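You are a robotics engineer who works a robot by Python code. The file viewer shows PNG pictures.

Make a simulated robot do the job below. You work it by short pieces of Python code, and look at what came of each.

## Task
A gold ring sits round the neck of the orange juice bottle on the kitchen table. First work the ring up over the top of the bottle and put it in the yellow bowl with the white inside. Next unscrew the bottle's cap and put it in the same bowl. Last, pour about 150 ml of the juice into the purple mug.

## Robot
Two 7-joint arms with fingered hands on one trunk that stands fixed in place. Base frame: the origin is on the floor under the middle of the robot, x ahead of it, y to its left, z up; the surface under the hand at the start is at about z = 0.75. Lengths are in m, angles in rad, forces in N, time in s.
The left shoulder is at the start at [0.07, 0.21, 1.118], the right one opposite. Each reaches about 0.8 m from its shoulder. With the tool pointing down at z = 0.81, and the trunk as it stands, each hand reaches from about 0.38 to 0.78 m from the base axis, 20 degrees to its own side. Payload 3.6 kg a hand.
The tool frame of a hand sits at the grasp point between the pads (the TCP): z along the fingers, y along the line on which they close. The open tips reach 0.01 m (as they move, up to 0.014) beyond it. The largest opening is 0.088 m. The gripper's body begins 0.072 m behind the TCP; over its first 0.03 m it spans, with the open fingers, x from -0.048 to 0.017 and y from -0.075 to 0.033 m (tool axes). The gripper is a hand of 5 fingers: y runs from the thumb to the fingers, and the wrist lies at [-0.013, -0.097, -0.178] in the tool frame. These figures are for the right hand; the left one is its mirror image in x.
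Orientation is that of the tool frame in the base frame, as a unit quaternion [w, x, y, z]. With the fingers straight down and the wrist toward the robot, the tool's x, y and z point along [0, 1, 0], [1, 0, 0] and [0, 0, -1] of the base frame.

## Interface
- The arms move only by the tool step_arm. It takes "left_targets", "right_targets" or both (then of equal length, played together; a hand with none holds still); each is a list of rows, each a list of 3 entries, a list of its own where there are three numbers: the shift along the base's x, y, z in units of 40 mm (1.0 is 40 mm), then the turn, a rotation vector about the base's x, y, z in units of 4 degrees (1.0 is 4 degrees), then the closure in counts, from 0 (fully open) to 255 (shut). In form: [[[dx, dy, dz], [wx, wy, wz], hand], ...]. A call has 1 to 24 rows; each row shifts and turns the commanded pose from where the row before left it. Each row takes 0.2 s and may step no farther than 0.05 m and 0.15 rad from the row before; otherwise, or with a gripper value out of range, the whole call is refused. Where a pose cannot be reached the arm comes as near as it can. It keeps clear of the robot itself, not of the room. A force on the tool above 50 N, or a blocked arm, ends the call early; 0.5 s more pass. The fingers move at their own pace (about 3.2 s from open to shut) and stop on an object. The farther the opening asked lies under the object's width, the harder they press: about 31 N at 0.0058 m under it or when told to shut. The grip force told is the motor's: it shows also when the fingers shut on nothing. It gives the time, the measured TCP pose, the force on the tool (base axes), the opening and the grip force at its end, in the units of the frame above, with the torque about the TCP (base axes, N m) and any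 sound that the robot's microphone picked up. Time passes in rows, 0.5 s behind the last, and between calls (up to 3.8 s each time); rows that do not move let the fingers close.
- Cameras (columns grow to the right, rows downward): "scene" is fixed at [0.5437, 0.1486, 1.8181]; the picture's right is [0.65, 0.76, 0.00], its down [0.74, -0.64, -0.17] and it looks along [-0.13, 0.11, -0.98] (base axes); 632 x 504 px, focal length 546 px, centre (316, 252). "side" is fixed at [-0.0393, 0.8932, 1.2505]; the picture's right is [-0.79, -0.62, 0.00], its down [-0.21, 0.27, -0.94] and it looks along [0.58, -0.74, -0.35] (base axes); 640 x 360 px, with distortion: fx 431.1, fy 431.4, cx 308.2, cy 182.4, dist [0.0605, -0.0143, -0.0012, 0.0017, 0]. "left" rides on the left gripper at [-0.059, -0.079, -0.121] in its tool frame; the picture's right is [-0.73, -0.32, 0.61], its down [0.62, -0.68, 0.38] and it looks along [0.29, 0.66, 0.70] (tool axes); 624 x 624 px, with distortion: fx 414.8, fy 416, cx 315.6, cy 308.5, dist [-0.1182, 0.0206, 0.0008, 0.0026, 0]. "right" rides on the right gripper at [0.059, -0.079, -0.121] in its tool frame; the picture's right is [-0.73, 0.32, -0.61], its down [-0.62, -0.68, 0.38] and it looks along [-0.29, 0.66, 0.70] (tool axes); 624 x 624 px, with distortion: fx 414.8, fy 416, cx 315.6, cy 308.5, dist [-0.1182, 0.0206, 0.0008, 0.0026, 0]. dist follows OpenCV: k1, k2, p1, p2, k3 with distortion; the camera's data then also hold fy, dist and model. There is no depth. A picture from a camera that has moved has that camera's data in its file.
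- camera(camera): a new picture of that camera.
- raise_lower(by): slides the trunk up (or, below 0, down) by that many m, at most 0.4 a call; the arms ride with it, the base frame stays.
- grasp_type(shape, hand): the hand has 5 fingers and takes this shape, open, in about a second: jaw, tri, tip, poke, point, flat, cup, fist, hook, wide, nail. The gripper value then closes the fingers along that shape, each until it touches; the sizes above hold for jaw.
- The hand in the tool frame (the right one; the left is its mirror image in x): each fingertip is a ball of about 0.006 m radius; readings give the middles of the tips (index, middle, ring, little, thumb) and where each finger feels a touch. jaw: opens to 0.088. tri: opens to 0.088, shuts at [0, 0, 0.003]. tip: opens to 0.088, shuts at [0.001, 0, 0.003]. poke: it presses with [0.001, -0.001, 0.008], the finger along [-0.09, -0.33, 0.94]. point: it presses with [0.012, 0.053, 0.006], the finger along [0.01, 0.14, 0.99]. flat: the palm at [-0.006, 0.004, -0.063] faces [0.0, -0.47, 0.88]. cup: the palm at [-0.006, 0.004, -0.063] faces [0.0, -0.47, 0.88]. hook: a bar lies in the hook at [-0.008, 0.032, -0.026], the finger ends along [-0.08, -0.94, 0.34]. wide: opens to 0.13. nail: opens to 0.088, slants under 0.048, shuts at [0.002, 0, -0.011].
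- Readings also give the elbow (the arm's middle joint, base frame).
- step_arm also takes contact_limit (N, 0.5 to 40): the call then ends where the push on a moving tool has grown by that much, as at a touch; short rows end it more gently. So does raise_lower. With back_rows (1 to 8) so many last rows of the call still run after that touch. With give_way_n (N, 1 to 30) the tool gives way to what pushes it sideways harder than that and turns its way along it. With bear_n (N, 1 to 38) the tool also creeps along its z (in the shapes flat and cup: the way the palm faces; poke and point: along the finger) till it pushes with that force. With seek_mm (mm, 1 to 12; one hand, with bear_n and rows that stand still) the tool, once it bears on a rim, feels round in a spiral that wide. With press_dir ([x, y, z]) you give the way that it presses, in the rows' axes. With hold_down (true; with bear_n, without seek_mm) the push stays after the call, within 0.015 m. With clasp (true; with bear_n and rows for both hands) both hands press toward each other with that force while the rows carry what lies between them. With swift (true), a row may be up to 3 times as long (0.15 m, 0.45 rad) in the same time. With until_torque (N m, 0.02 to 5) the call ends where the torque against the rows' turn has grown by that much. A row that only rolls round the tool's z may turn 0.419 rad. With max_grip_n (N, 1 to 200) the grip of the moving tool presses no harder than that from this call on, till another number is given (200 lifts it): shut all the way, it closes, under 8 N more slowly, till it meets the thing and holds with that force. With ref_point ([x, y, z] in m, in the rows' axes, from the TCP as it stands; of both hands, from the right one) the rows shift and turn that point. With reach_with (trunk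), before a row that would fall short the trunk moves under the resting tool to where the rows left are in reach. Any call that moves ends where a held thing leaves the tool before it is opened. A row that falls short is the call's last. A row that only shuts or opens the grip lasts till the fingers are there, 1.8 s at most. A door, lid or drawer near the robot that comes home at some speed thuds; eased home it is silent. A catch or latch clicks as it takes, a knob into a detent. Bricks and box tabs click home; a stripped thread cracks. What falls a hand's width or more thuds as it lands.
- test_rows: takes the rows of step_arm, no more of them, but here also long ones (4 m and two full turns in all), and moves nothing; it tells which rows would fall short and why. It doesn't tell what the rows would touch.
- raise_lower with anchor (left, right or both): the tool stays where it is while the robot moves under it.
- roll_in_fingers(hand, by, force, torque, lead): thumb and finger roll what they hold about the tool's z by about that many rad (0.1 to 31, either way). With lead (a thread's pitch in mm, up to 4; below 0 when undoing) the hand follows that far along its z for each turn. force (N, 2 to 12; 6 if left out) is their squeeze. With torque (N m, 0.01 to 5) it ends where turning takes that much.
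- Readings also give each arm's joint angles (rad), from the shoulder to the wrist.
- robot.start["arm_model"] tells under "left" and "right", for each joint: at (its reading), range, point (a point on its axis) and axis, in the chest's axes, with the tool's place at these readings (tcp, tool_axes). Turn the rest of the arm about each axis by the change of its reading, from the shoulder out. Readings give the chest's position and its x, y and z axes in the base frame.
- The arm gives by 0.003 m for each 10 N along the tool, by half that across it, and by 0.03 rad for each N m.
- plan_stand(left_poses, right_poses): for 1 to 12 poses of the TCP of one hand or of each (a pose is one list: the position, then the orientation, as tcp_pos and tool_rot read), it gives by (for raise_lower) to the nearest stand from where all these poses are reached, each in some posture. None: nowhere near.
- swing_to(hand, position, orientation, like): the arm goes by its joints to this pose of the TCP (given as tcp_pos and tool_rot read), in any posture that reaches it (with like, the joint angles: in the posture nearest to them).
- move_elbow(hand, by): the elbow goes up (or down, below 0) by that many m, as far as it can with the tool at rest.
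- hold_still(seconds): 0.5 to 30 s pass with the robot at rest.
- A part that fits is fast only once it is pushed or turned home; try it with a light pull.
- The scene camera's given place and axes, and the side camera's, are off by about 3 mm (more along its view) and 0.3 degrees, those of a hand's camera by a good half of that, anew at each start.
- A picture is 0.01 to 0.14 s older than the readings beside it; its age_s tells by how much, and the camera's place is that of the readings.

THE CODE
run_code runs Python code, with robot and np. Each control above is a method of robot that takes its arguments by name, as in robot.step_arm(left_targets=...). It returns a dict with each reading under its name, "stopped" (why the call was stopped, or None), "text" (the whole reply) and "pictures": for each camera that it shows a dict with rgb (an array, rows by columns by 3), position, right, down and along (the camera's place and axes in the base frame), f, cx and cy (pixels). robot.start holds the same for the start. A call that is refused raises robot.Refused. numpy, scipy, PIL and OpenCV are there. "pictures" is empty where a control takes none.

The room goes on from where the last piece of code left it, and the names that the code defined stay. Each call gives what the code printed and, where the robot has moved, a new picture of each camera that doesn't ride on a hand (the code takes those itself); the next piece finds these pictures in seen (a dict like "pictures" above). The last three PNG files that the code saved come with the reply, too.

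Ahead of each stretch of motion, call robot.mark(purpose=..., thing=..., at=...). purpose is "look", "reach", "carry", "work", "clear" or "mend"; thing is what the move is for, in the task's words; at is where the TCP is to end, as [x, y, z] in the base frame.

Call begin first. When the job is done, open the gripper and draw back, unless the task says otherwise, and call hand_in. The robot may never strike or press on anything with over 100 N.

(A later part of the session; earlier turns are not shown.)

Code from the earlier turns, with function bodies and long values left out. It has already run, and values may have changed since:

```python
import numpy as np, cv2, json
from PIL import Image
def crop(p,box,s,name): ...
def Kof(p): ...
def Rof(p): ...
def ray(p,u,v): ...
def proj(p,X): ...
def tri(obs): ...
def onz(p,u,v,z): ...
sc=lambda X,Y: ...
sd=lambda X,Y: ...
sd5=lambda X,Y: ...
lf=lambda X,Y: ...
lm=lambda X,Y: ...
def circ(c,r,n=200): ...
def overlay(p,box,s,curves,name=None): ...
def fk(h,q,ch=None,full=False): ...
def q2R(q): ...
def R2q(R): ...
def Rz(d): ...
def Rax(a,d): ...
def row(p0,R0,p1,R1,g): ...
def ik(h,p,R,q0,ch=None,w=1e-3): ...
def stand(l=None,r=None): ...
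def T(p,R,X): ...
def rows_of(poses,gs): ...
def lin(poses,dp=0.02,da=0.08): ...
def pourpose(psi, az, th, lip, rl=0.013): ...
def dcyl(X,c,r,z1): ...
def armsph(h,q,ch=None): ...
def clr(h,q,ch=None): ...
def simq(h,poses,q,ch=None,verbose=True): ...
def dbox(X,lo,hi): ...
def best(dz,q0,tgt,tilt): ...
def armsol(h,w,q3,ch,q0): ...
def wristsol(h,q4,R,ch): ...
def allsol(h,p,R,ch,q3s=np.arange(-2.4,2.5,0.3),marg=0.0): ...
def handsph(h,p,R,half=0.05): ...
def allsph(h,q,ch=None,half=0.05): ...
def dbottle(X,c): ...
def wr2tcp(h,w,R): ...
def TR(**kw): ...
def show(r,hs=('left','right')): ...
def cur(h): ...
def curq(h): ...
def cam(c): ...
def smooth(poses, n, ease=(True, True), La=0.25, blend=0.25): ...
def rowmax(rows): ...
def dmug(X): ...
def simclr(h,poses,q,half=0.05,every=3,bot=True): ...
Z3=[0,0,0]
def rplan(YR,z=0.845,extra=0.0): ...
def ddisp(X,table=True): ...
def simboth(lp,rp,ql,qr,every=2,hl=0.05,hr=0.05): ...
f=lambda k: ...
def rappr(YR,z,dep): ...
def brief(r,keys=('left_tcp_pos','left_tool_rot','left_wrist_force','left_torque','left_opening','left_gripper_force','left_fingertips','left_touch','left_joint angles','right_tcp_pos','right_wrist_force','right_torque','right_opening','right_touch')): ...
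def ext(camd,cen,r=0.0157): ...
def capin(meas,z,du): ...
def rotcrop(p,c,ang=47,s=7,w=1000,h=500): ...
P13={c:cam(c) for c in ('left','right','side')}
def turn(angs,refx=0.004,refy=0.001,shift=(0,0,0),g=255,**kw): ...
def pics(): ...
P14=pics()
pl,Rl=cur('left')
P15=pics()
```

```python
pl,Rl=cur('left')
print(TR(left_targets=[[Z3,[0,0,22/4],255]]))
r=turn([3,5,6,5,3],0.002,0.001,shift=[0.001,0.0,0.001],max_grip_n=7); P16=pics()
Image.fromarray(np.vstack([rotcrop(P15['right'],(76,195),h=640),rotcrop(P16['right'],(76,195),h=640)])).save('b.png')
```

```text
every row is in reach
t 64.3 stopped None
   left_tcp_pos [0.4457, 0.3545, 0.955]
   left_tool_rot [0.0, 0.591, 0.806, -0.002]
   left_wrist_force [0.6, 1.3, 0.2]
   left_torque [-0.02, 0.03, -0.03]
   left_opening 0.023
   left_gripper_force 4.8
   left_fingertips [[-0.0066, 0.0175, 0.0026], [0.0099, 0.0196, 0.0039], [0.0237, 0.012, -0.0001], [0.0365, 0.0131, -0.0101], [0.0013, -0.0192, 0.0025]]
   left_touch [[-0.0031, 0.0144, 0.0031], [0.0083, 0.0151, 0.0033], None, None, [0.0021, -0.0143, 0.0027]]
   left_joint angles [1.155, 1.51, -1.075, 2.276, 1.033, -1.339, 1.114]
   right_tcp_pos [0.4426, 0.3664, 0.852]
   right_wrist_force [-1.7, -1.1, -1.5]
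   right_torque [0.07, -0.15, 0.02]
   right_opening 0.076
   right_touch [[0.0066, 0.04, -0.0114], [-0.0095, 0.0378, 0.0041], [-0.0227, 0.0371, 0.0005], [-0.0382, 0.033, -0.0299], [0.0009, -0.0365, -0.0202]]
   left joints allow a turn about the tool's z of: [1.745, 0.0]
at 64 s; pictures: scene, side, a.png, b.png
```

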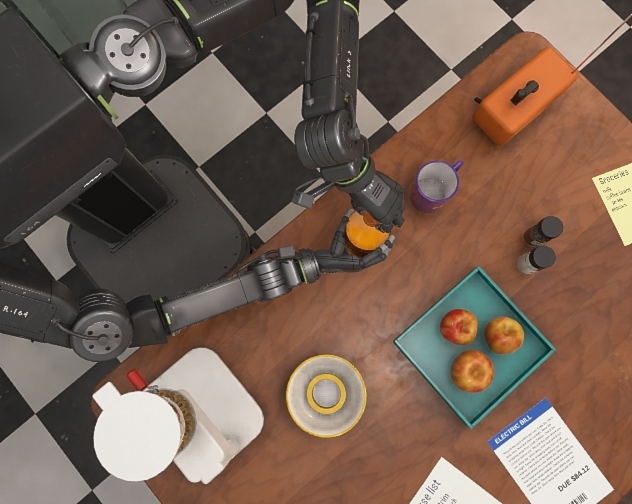

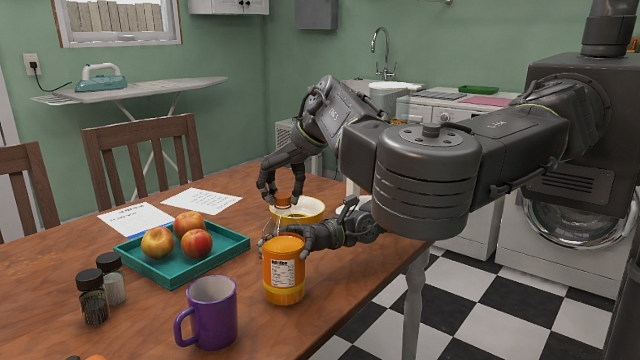

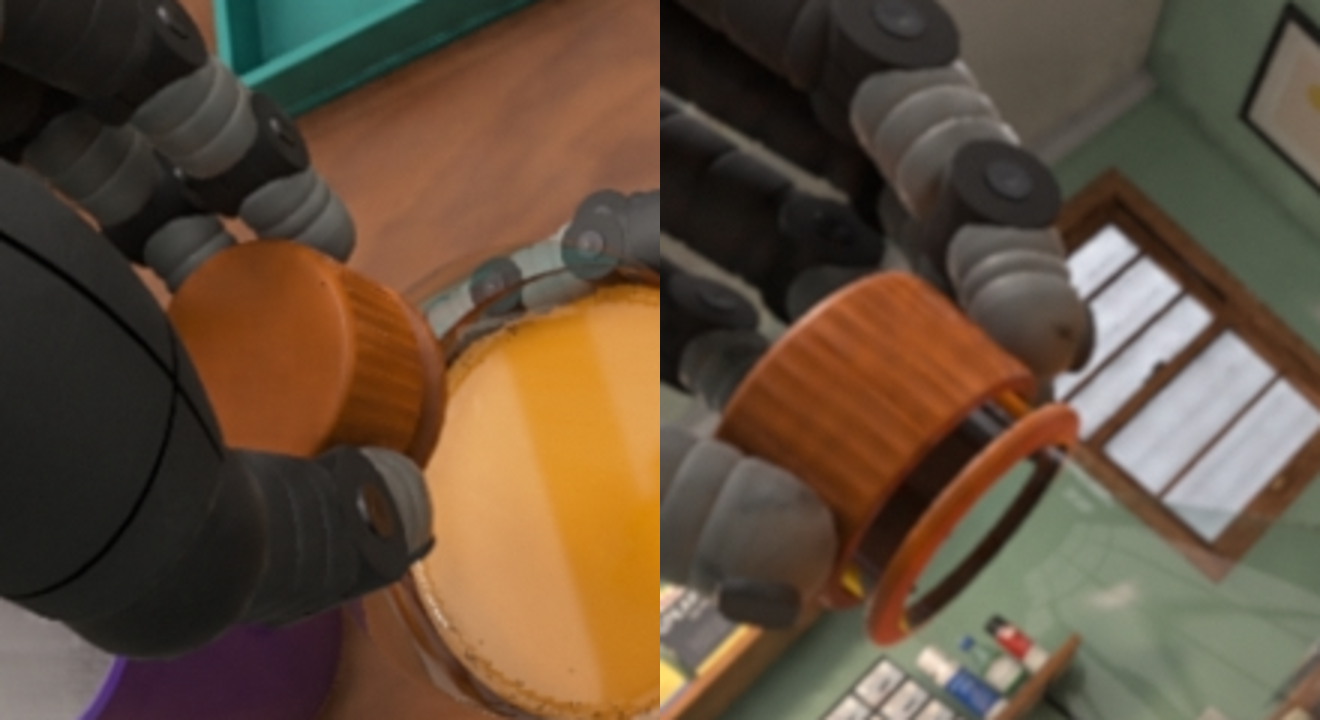

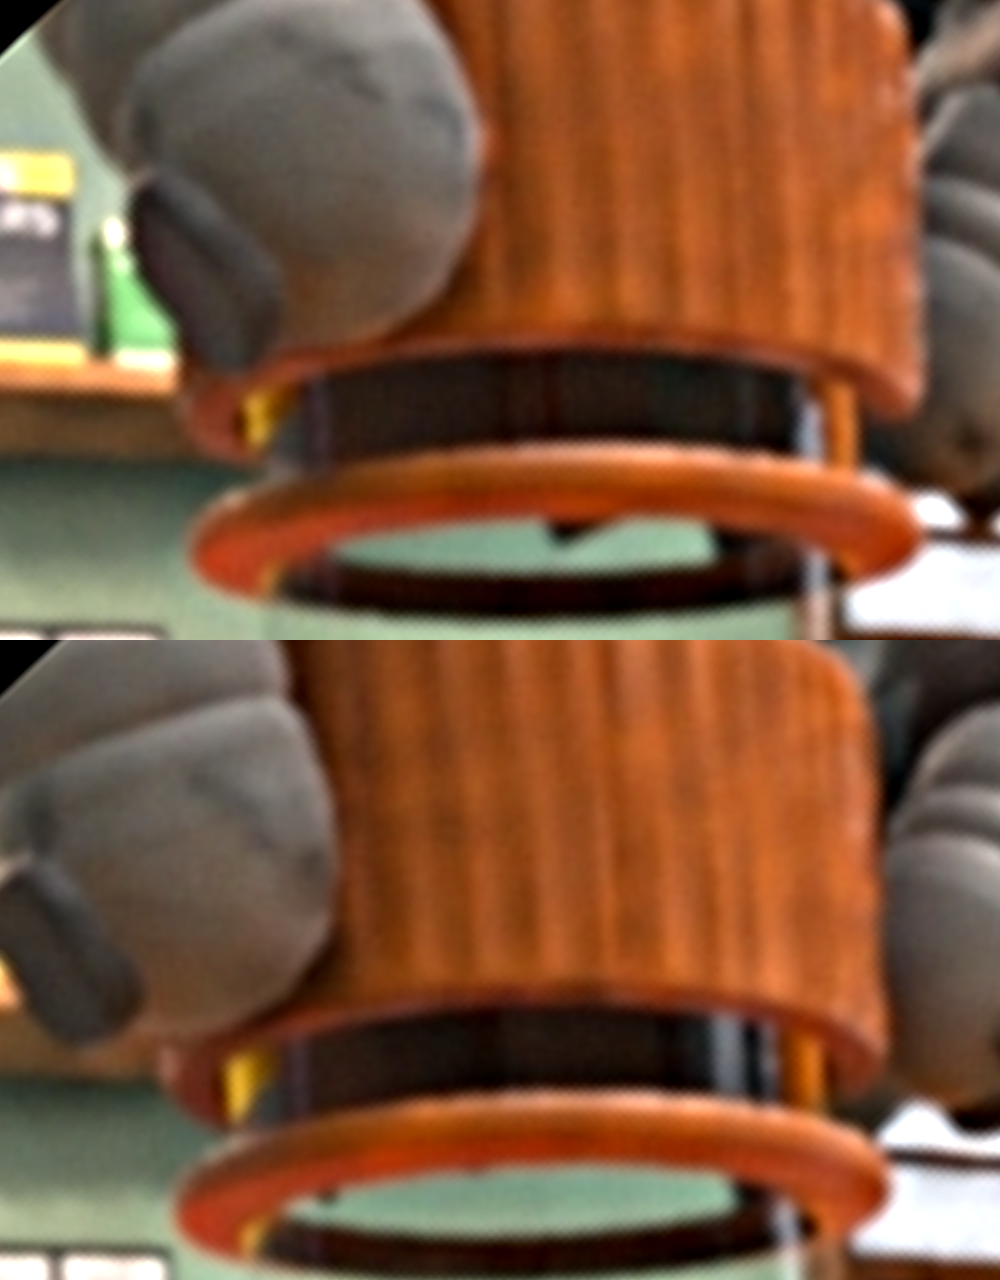

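```python
def stroke(back=88,fwd=88,up=0.002,lead=0.001,shift=(0,0,0)):
    pl,Rl=cur('left'); ref=0.0025*Rl[:,0]
    w=np.array([1,2.2,3,3,3,2.2,1]); w/=w.sum()
    rows=[[Z3,Z3,128]]+[[((np.array(shift)+[0,0,up])*k/0.04).tolist(),[0,0,-back*k/4],128] for k in w]+[[Z3,Z3,200],[Z3,Z3,200]]
    w=np.array([1,2,2.8,3,3,3,2.8,2,1]); w/=w.sum()
    rows+=[[[0,0,lead*k/0.04],[0,0,fwd*k/4],200] for k in w]
    return rows,ref
def stroke2(back=86,fwd=86,up=0.002,lead=0.001,shift=(0,0,0)):
    pl,Rl=cur('left'); ref=0.0025*Rl[:,0]
    w=np.array([0.6]+[1]*9+[0.6]); w/=w.sum()
    rows=[[Z3,Z3,128]]+[[((np.array(shift)+[0,0,up])*k/0.04).tolist(),[0,0,-back*k/4],128] for k in w]+[[Z3,Z3,200]]
    rows+=[[[0,0,lead*k/0.04],[0,0,fwd*k/4],200] for k in w]
    return rows,ref
rows,ref=stroke2(shift=(0.0005,0.001,0)); print(len(rows),rowmax(rows),TR(left_targets=rows))
r=brief(robot.step_arm(left_targets=rows,ref_point=ref.tolist(),max_grip_n=9)); P17=pics()
Image.fromarray(np.vstack([rotcrop(P16['right'],(76,195),h=640),rotcrop(P17['right'],(76,195),h=640)])).save('b.png')
```

```text
24 (np.float64(0.0002), 0.147) every row is in reach
t 71.8 stopped None
   left_tcp_pos [0.4456, 0.3562, 0.9591]
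   left_tool_rot [0.001, 0.594, 0.805, -0.001]
   left_wrist_force [1.7, 0.0, 0.2]
   left_torque [-0.03, 0.01, -0.04]
   left_opening 0.023
   left_gripper_force 8.5
   left_fingertips [[-0.0047, 0.0166, 0.0026], [0.0093, 0.0195, 0.0034], [0.0232, 0.0137, 0.0007], [0.0352, 0.0157, -0.0096], [-0.0002, -0.0166, 0.0024]]
   left_touch [[-0.0032, 0.0139, 0.003], [0.0074, 0.0168, 0.003], None, None, [0.0011, -0.0129, 0.0022]]
   left_joint angles [1.211, 1.511, -1.119, 2.272, 1.045, -1.342, 1.101]
   right_tcp_pos [0.4436, 0.3665, 0.8536]
   right_wrist_force [-2.1, 0.4, -2.5]
   right_torque [0.03, -0.08, 0.03]
   right_opening 0.076
   right_touch [[0.0059, 0.0407, -0.0097], [-0.0098, 0.0369, 0.0043], [-0.0226, 0.0371, 0.0001], [-0.037, 0.0321, -0.0296], [0.0019, -0.036, -0.0217]]
   left joints allow a turn about the tool's z of: [1.745, 0.0]
at 72 s; pictures: scene, side, a.png, b.png
```

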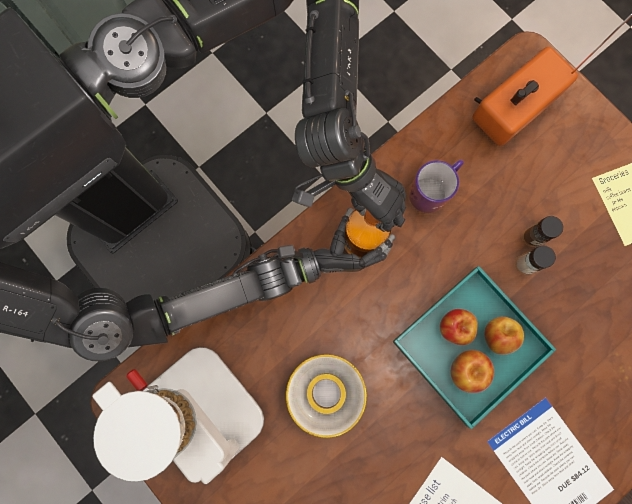

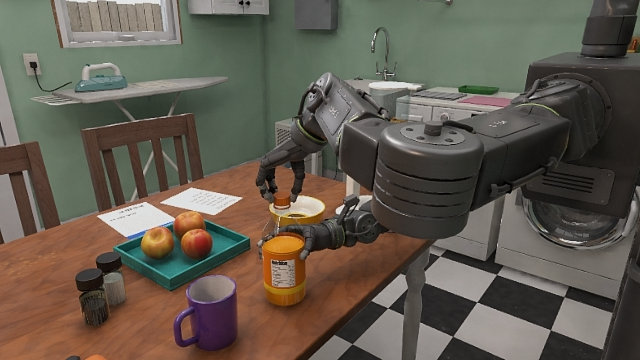

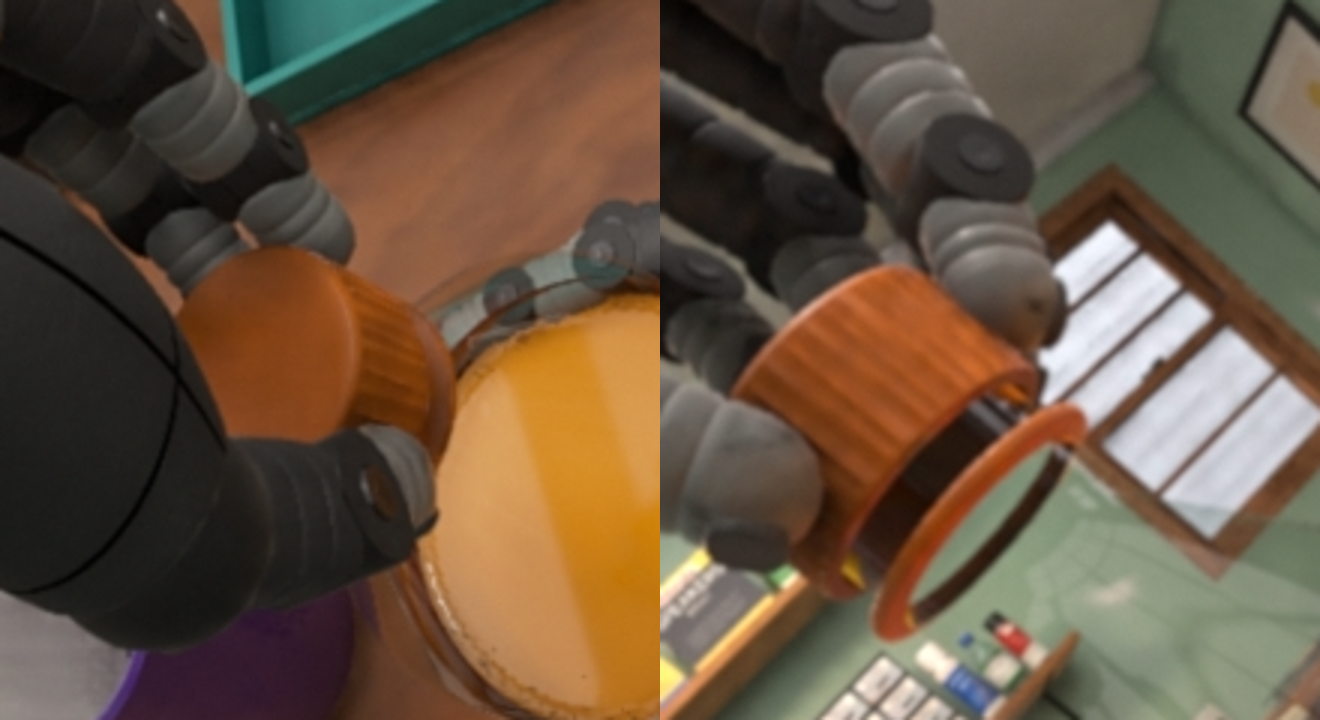

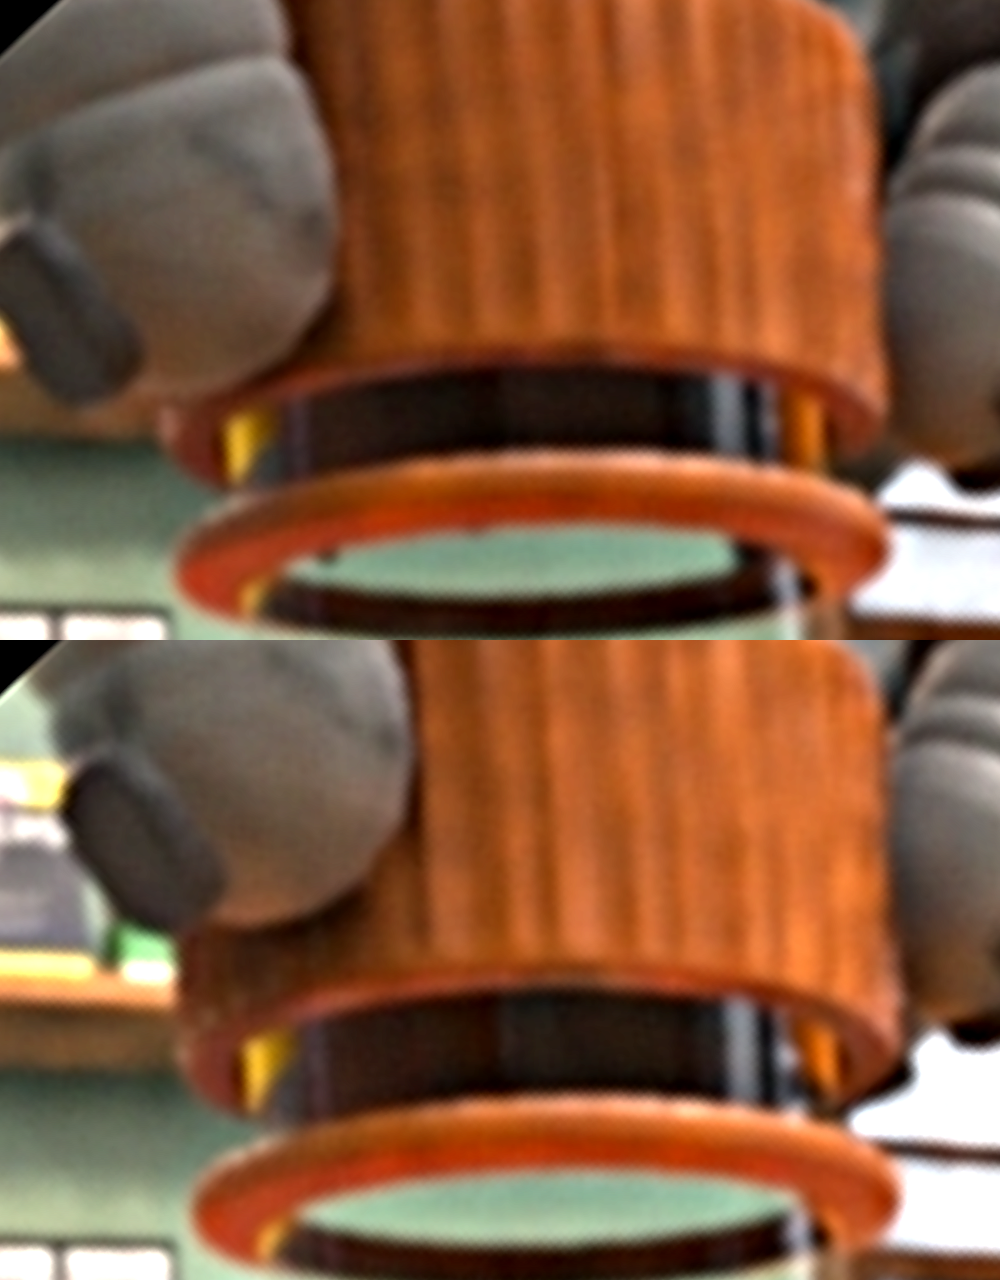

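```python
rows,ref=stroke2(up=-0.0015,lead=0.003,shift=(0.0008,0,0))
r=brief(robot.step_arm(left_targets=rows,ref_point=ref.tolist())); P18=pics()
Image.fromarray(np.vstack([rotcrop(P17['right'],(76,195),h=640),rotcrop(P18['right'],(76,195),h=640)])).save('b.png')
```

```text
t 79.0 stopped None
   left_tcp_pos [0.4465, 0.3555, 0.9606]
   left_tool_rot [0.0, 0.592, 0.806, 0.0]
   left_wrist_force [1.2, -0.7, -2.4]
   left_torque [-0.01, -0.02, -0.02]
   left_opening 0.0217
   left_gripper_force 8.4
   left_fingertips [[-0.0047, 0.0166, 0.0026], [0.0104, 0.0187, 0.0037], [0.0232, 0.0117, 0.0], [0.036, 0.0145, -0.0105], [-0.0007, -0.0183, 0.003]]
   left_touch [[-0.0029, 0.0133, 0.0024], [0.0081, 0.0156, 0.0043], None, None, [0.001, -0.0144, 0.0029]]
   left_joint angles [1.11, 1.508, -1.011, 2.272, 1.042, -1.353, 1.098]
   right_tcp_pos [0.4431, 0.3648, 0.854]
   right_wrist_force [-1.3, 0.6, -1.5]
   right_torque [-0.03, -0.01, 0.04]
   right_opening 0.076
   right_touch [[0.0056, 0.0403, -0.0097], [-0.01, 0.0373, 0.0038], [-0.0231, 0.0374, 0.0001], [-0.037, 0.0319, -0.0301], [0.0013, -0.0366, -0.0215]]
   left joints allow a turn about the tool's z of: [1.745, 0.0]
at 79 s; pictures: scene, side, a.png, b.png
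```

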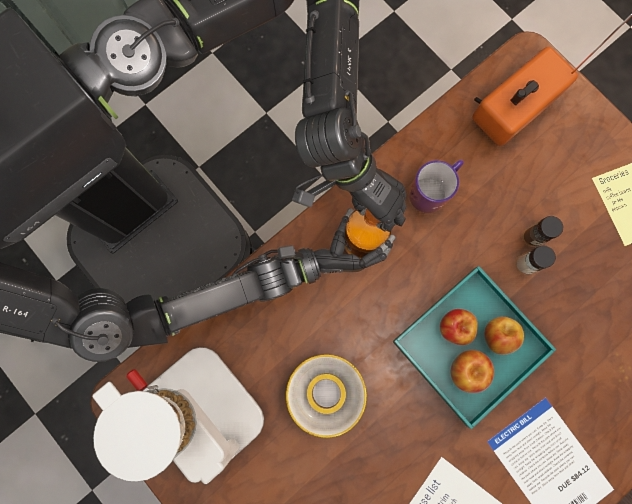

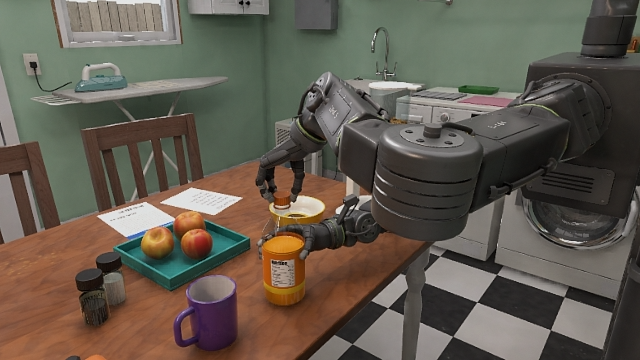

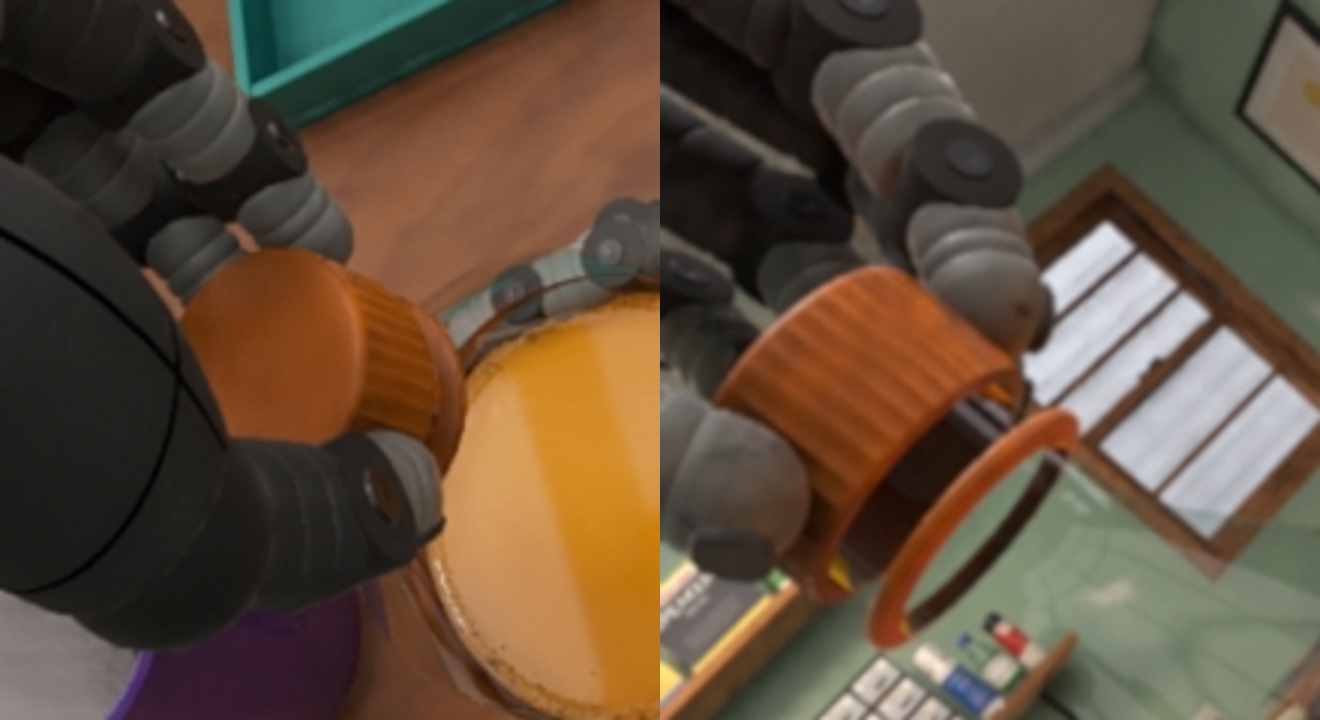

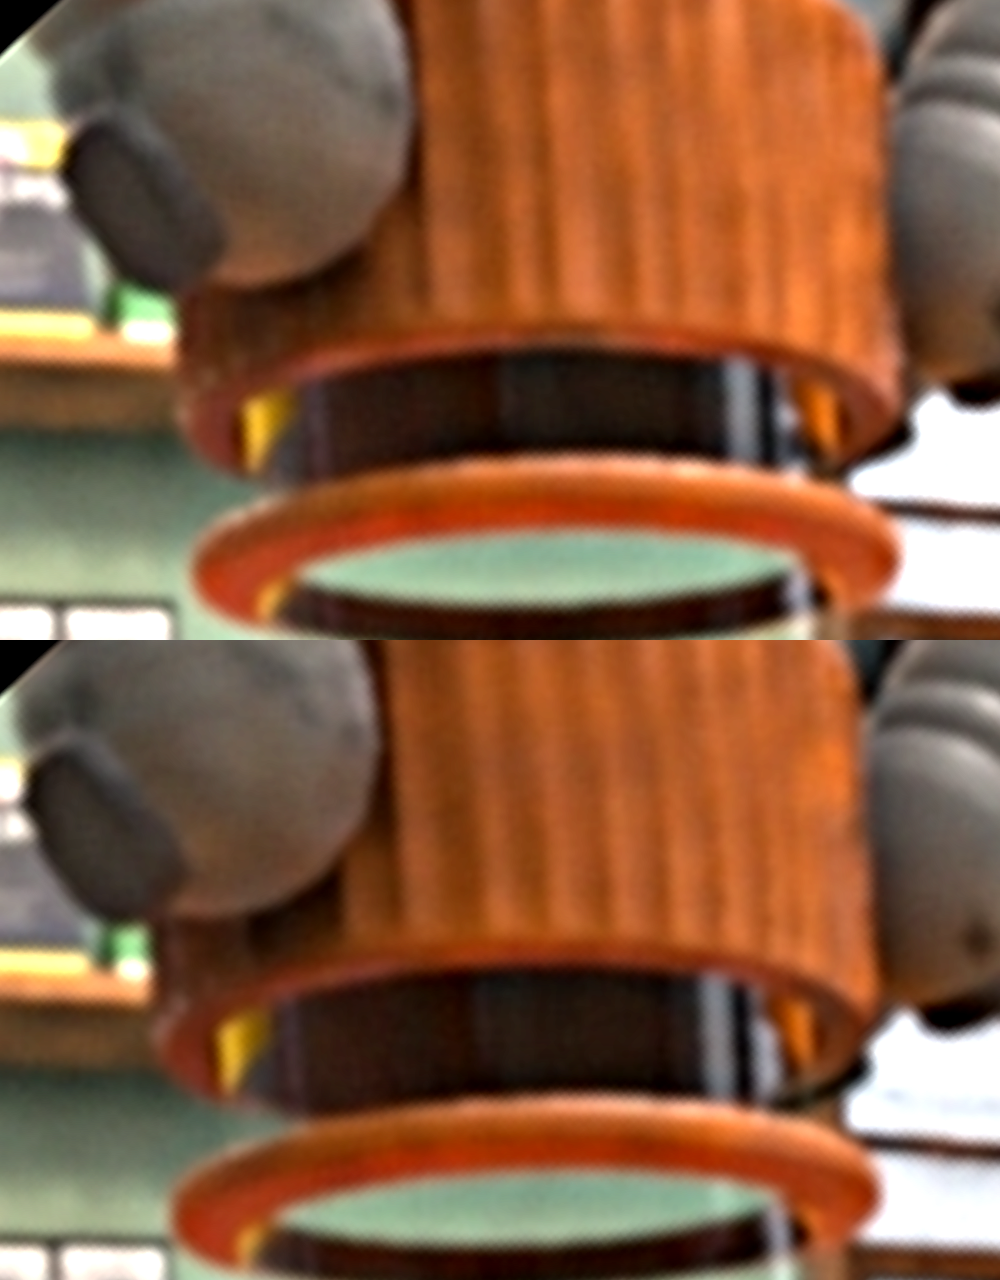

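```python
rows,ref=stroke2(up=-0.0025,lead=0.003,shift=(0.0005,0,0))
r=brief(robot.step_arm(left_targets=rows,ref_point=ref.tolist())); P19=pics()
Image.fromarray(np.vstack([rotcrop(P18['right'],(76,195),h=640),rotcrop(P19['right'],(76,195),h=640)])).save('b.png')
```

```text
t 86.1 stopped None
   left_tcp_pos [0.4452, 0.3548, 0.9611]
   left_tool_rot [0.001, 0.593, 0.805, -0.001]
   left_wrist_force [0.5, 0.6, 0.0]
   left_torque [0.0, -0.02, -0.01]
   left_opening 0.0245
   left_gripper_force 6.1
   left_fingertips [[-0.0063, 0.0184, 0.0025], [0.0096, 0.0217, 0.0029], [0.0227, 0.0139, 0.0002], [0.0352, 0.0151, -0.0101], [-0.0006, -0.0176, 0.0019]]
   left_touch [[-0.0039, 0.0137, 0.0021], [0.0091, 0.0166, 0.0034], None, None, [0.0006, -0.0143, 0.0028]]
   left_joint angles [1.023, 1.504, -0.913, 2.272, 1.047, -1.36, 1.089]
   right_tcp_pos [0.4429, 0.3647, 0.8538]
   right_wrist_force [-1.3, 0.3, -3.1]
   right_torque [0.02, -0.04, 0.03]
   right_opening 0.0763
   right_touch [[0.0049, 0.0409, -0.0112], [-0.01, 0.0384, 0.0042], [-0.0228, 0.0387, 0.0003], None, [0.0015, -0.0362, -0.0208]]
   left joints allow a turn about the tool's z of: [1.745, 0.0]
at 86 s; pictures: scene, side, a.png, b.png
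```

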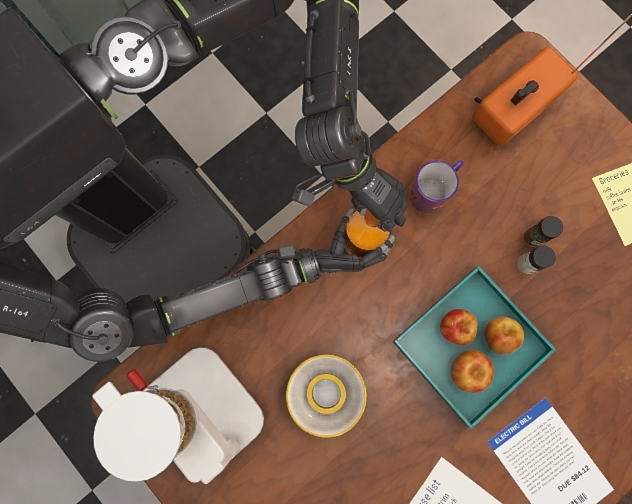

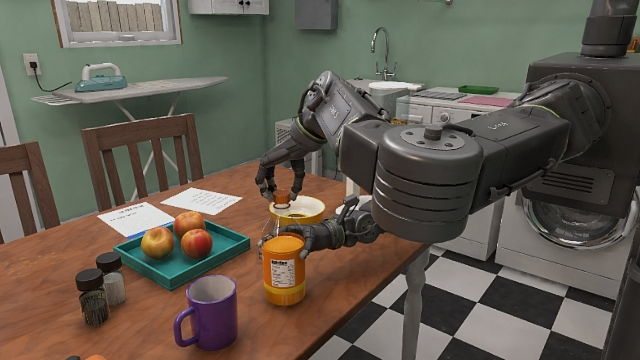

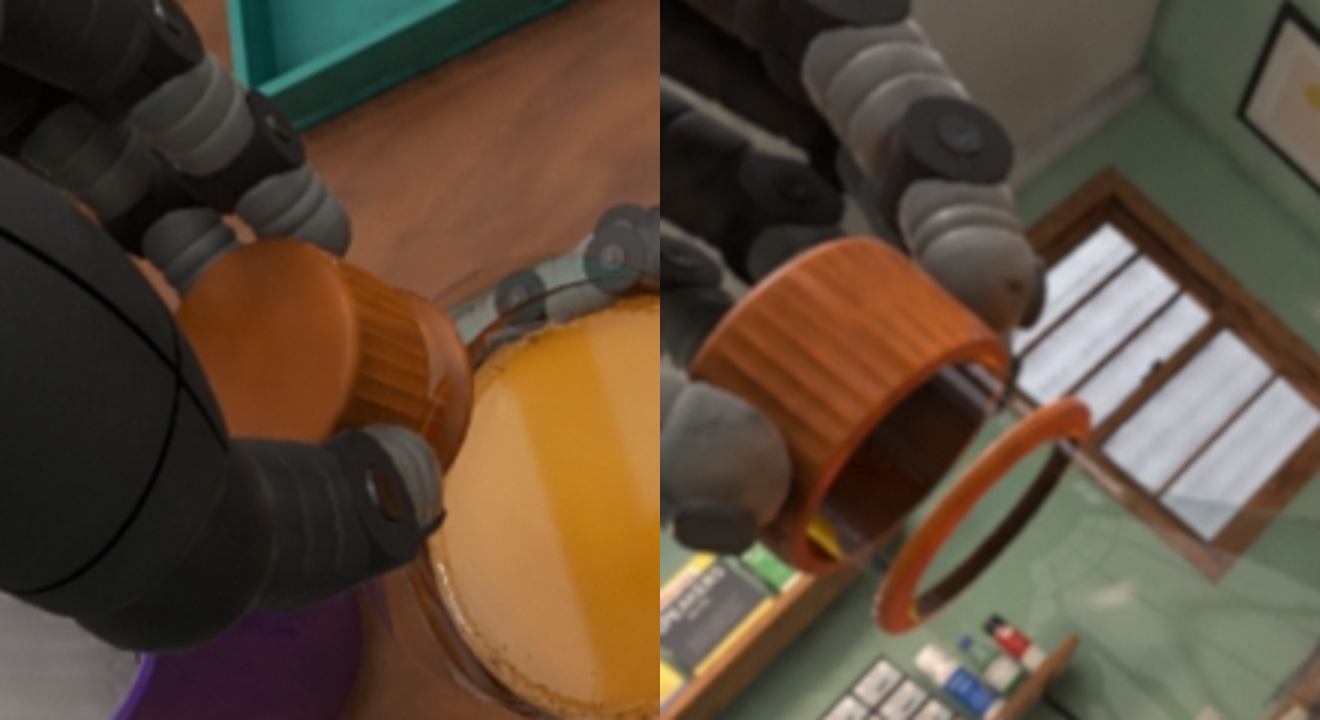

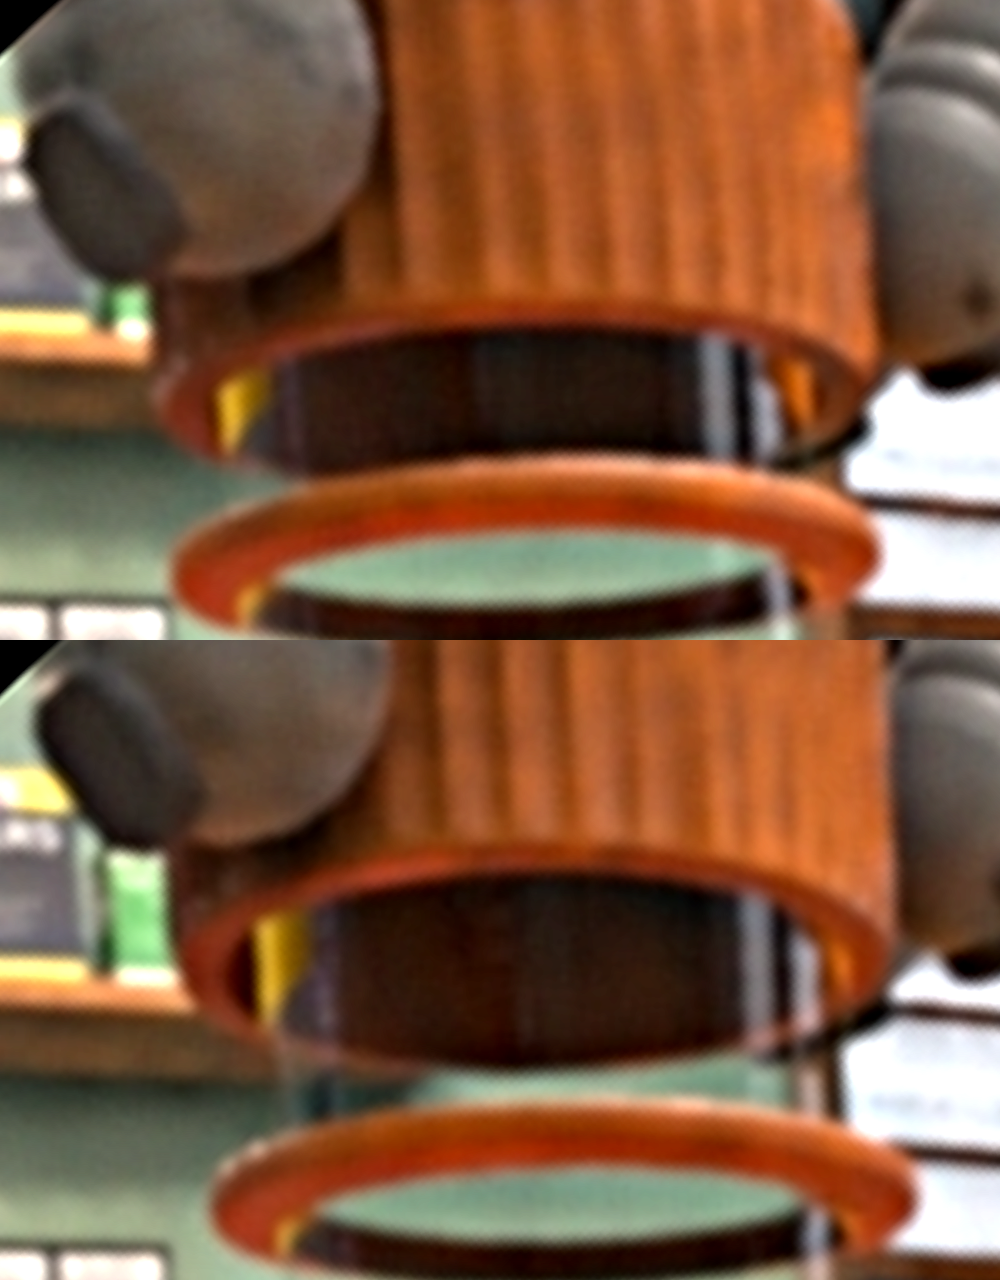

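```python
robot.mark(purpose='carry',thing="bottle's cap",at=[0.62,0.11,0.785])
pl,Rl=cur('left')
rows=[[[0,0,z/0.04],[0,0,0],200] for z in (0.003,0.005,0.005,0.005,0.005,0.003)]
print(TR(left_targets=rows))
r=brief(robot.step_arm(left_targets=rows,contact_limit=5)); P20=pics()
overlay(P20['right'],(0,0,624,624),2,[],'b.png')
B3=np.array([0.4435,0.357])
overlay(P20['side'],(245,170,335,310),7,[circ([*B3,0.958],0.013),circ([*B3,0.868],0.0395),circ([*B3,0.757],0.038)],'c.png');
```

```text
every row is in reach
t 87.8 stopped None
   left_tcp_pos [0.4439, 0.3549, 0.9879]
   left_tool_rot [-0.001, 0.594, 0.804, -0.001]
   left_wrist_force [-0.9, -0.2, -0.9]
   left_torque [-0.03, 0.03, 0.01]
   left_opening 0.0246
   left_gripper_force 6.3
   left_fingertips [[-0.0063, 0.0184, 0.0025], [0.0102, 0.022, 0.0043], [0.0227, 0.0139, 0.0002], [0.0352, 0.0151, -0.0101], [-0.0002, -0.0175, 0.0023]]
   left_touch [[-0.0039, 0.0142, 0.0025], [0.0084, 0.0167, 0.0042], None, None, [0.0009, -0.0145, 0.0023]]
   left_joint angles [1.213, 1.496, -1.019, 2.264, 1.112, -1.415, 1.063]
   right_tcp_pos [0.4431, 0.3646, 0.8539]
   right_wrist_force [-0.8, 0.0, -2.4]
   right_torque [0.08, 0.04, 0.0]
   right_opening 0.0763
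   right_touch [[0.0054, 0.0401, -0.0118], [-0.0098, 0.0377, 0.0042], [-0.0237, 0.0377, -0.0001], None, [0.0004, -0.0357, -0.0214]]
   left joints allow a turn about the tool's z of: [1.571, 0.0]
at 88 s; pictures: scene, side, a.png, b.png, c.png
```

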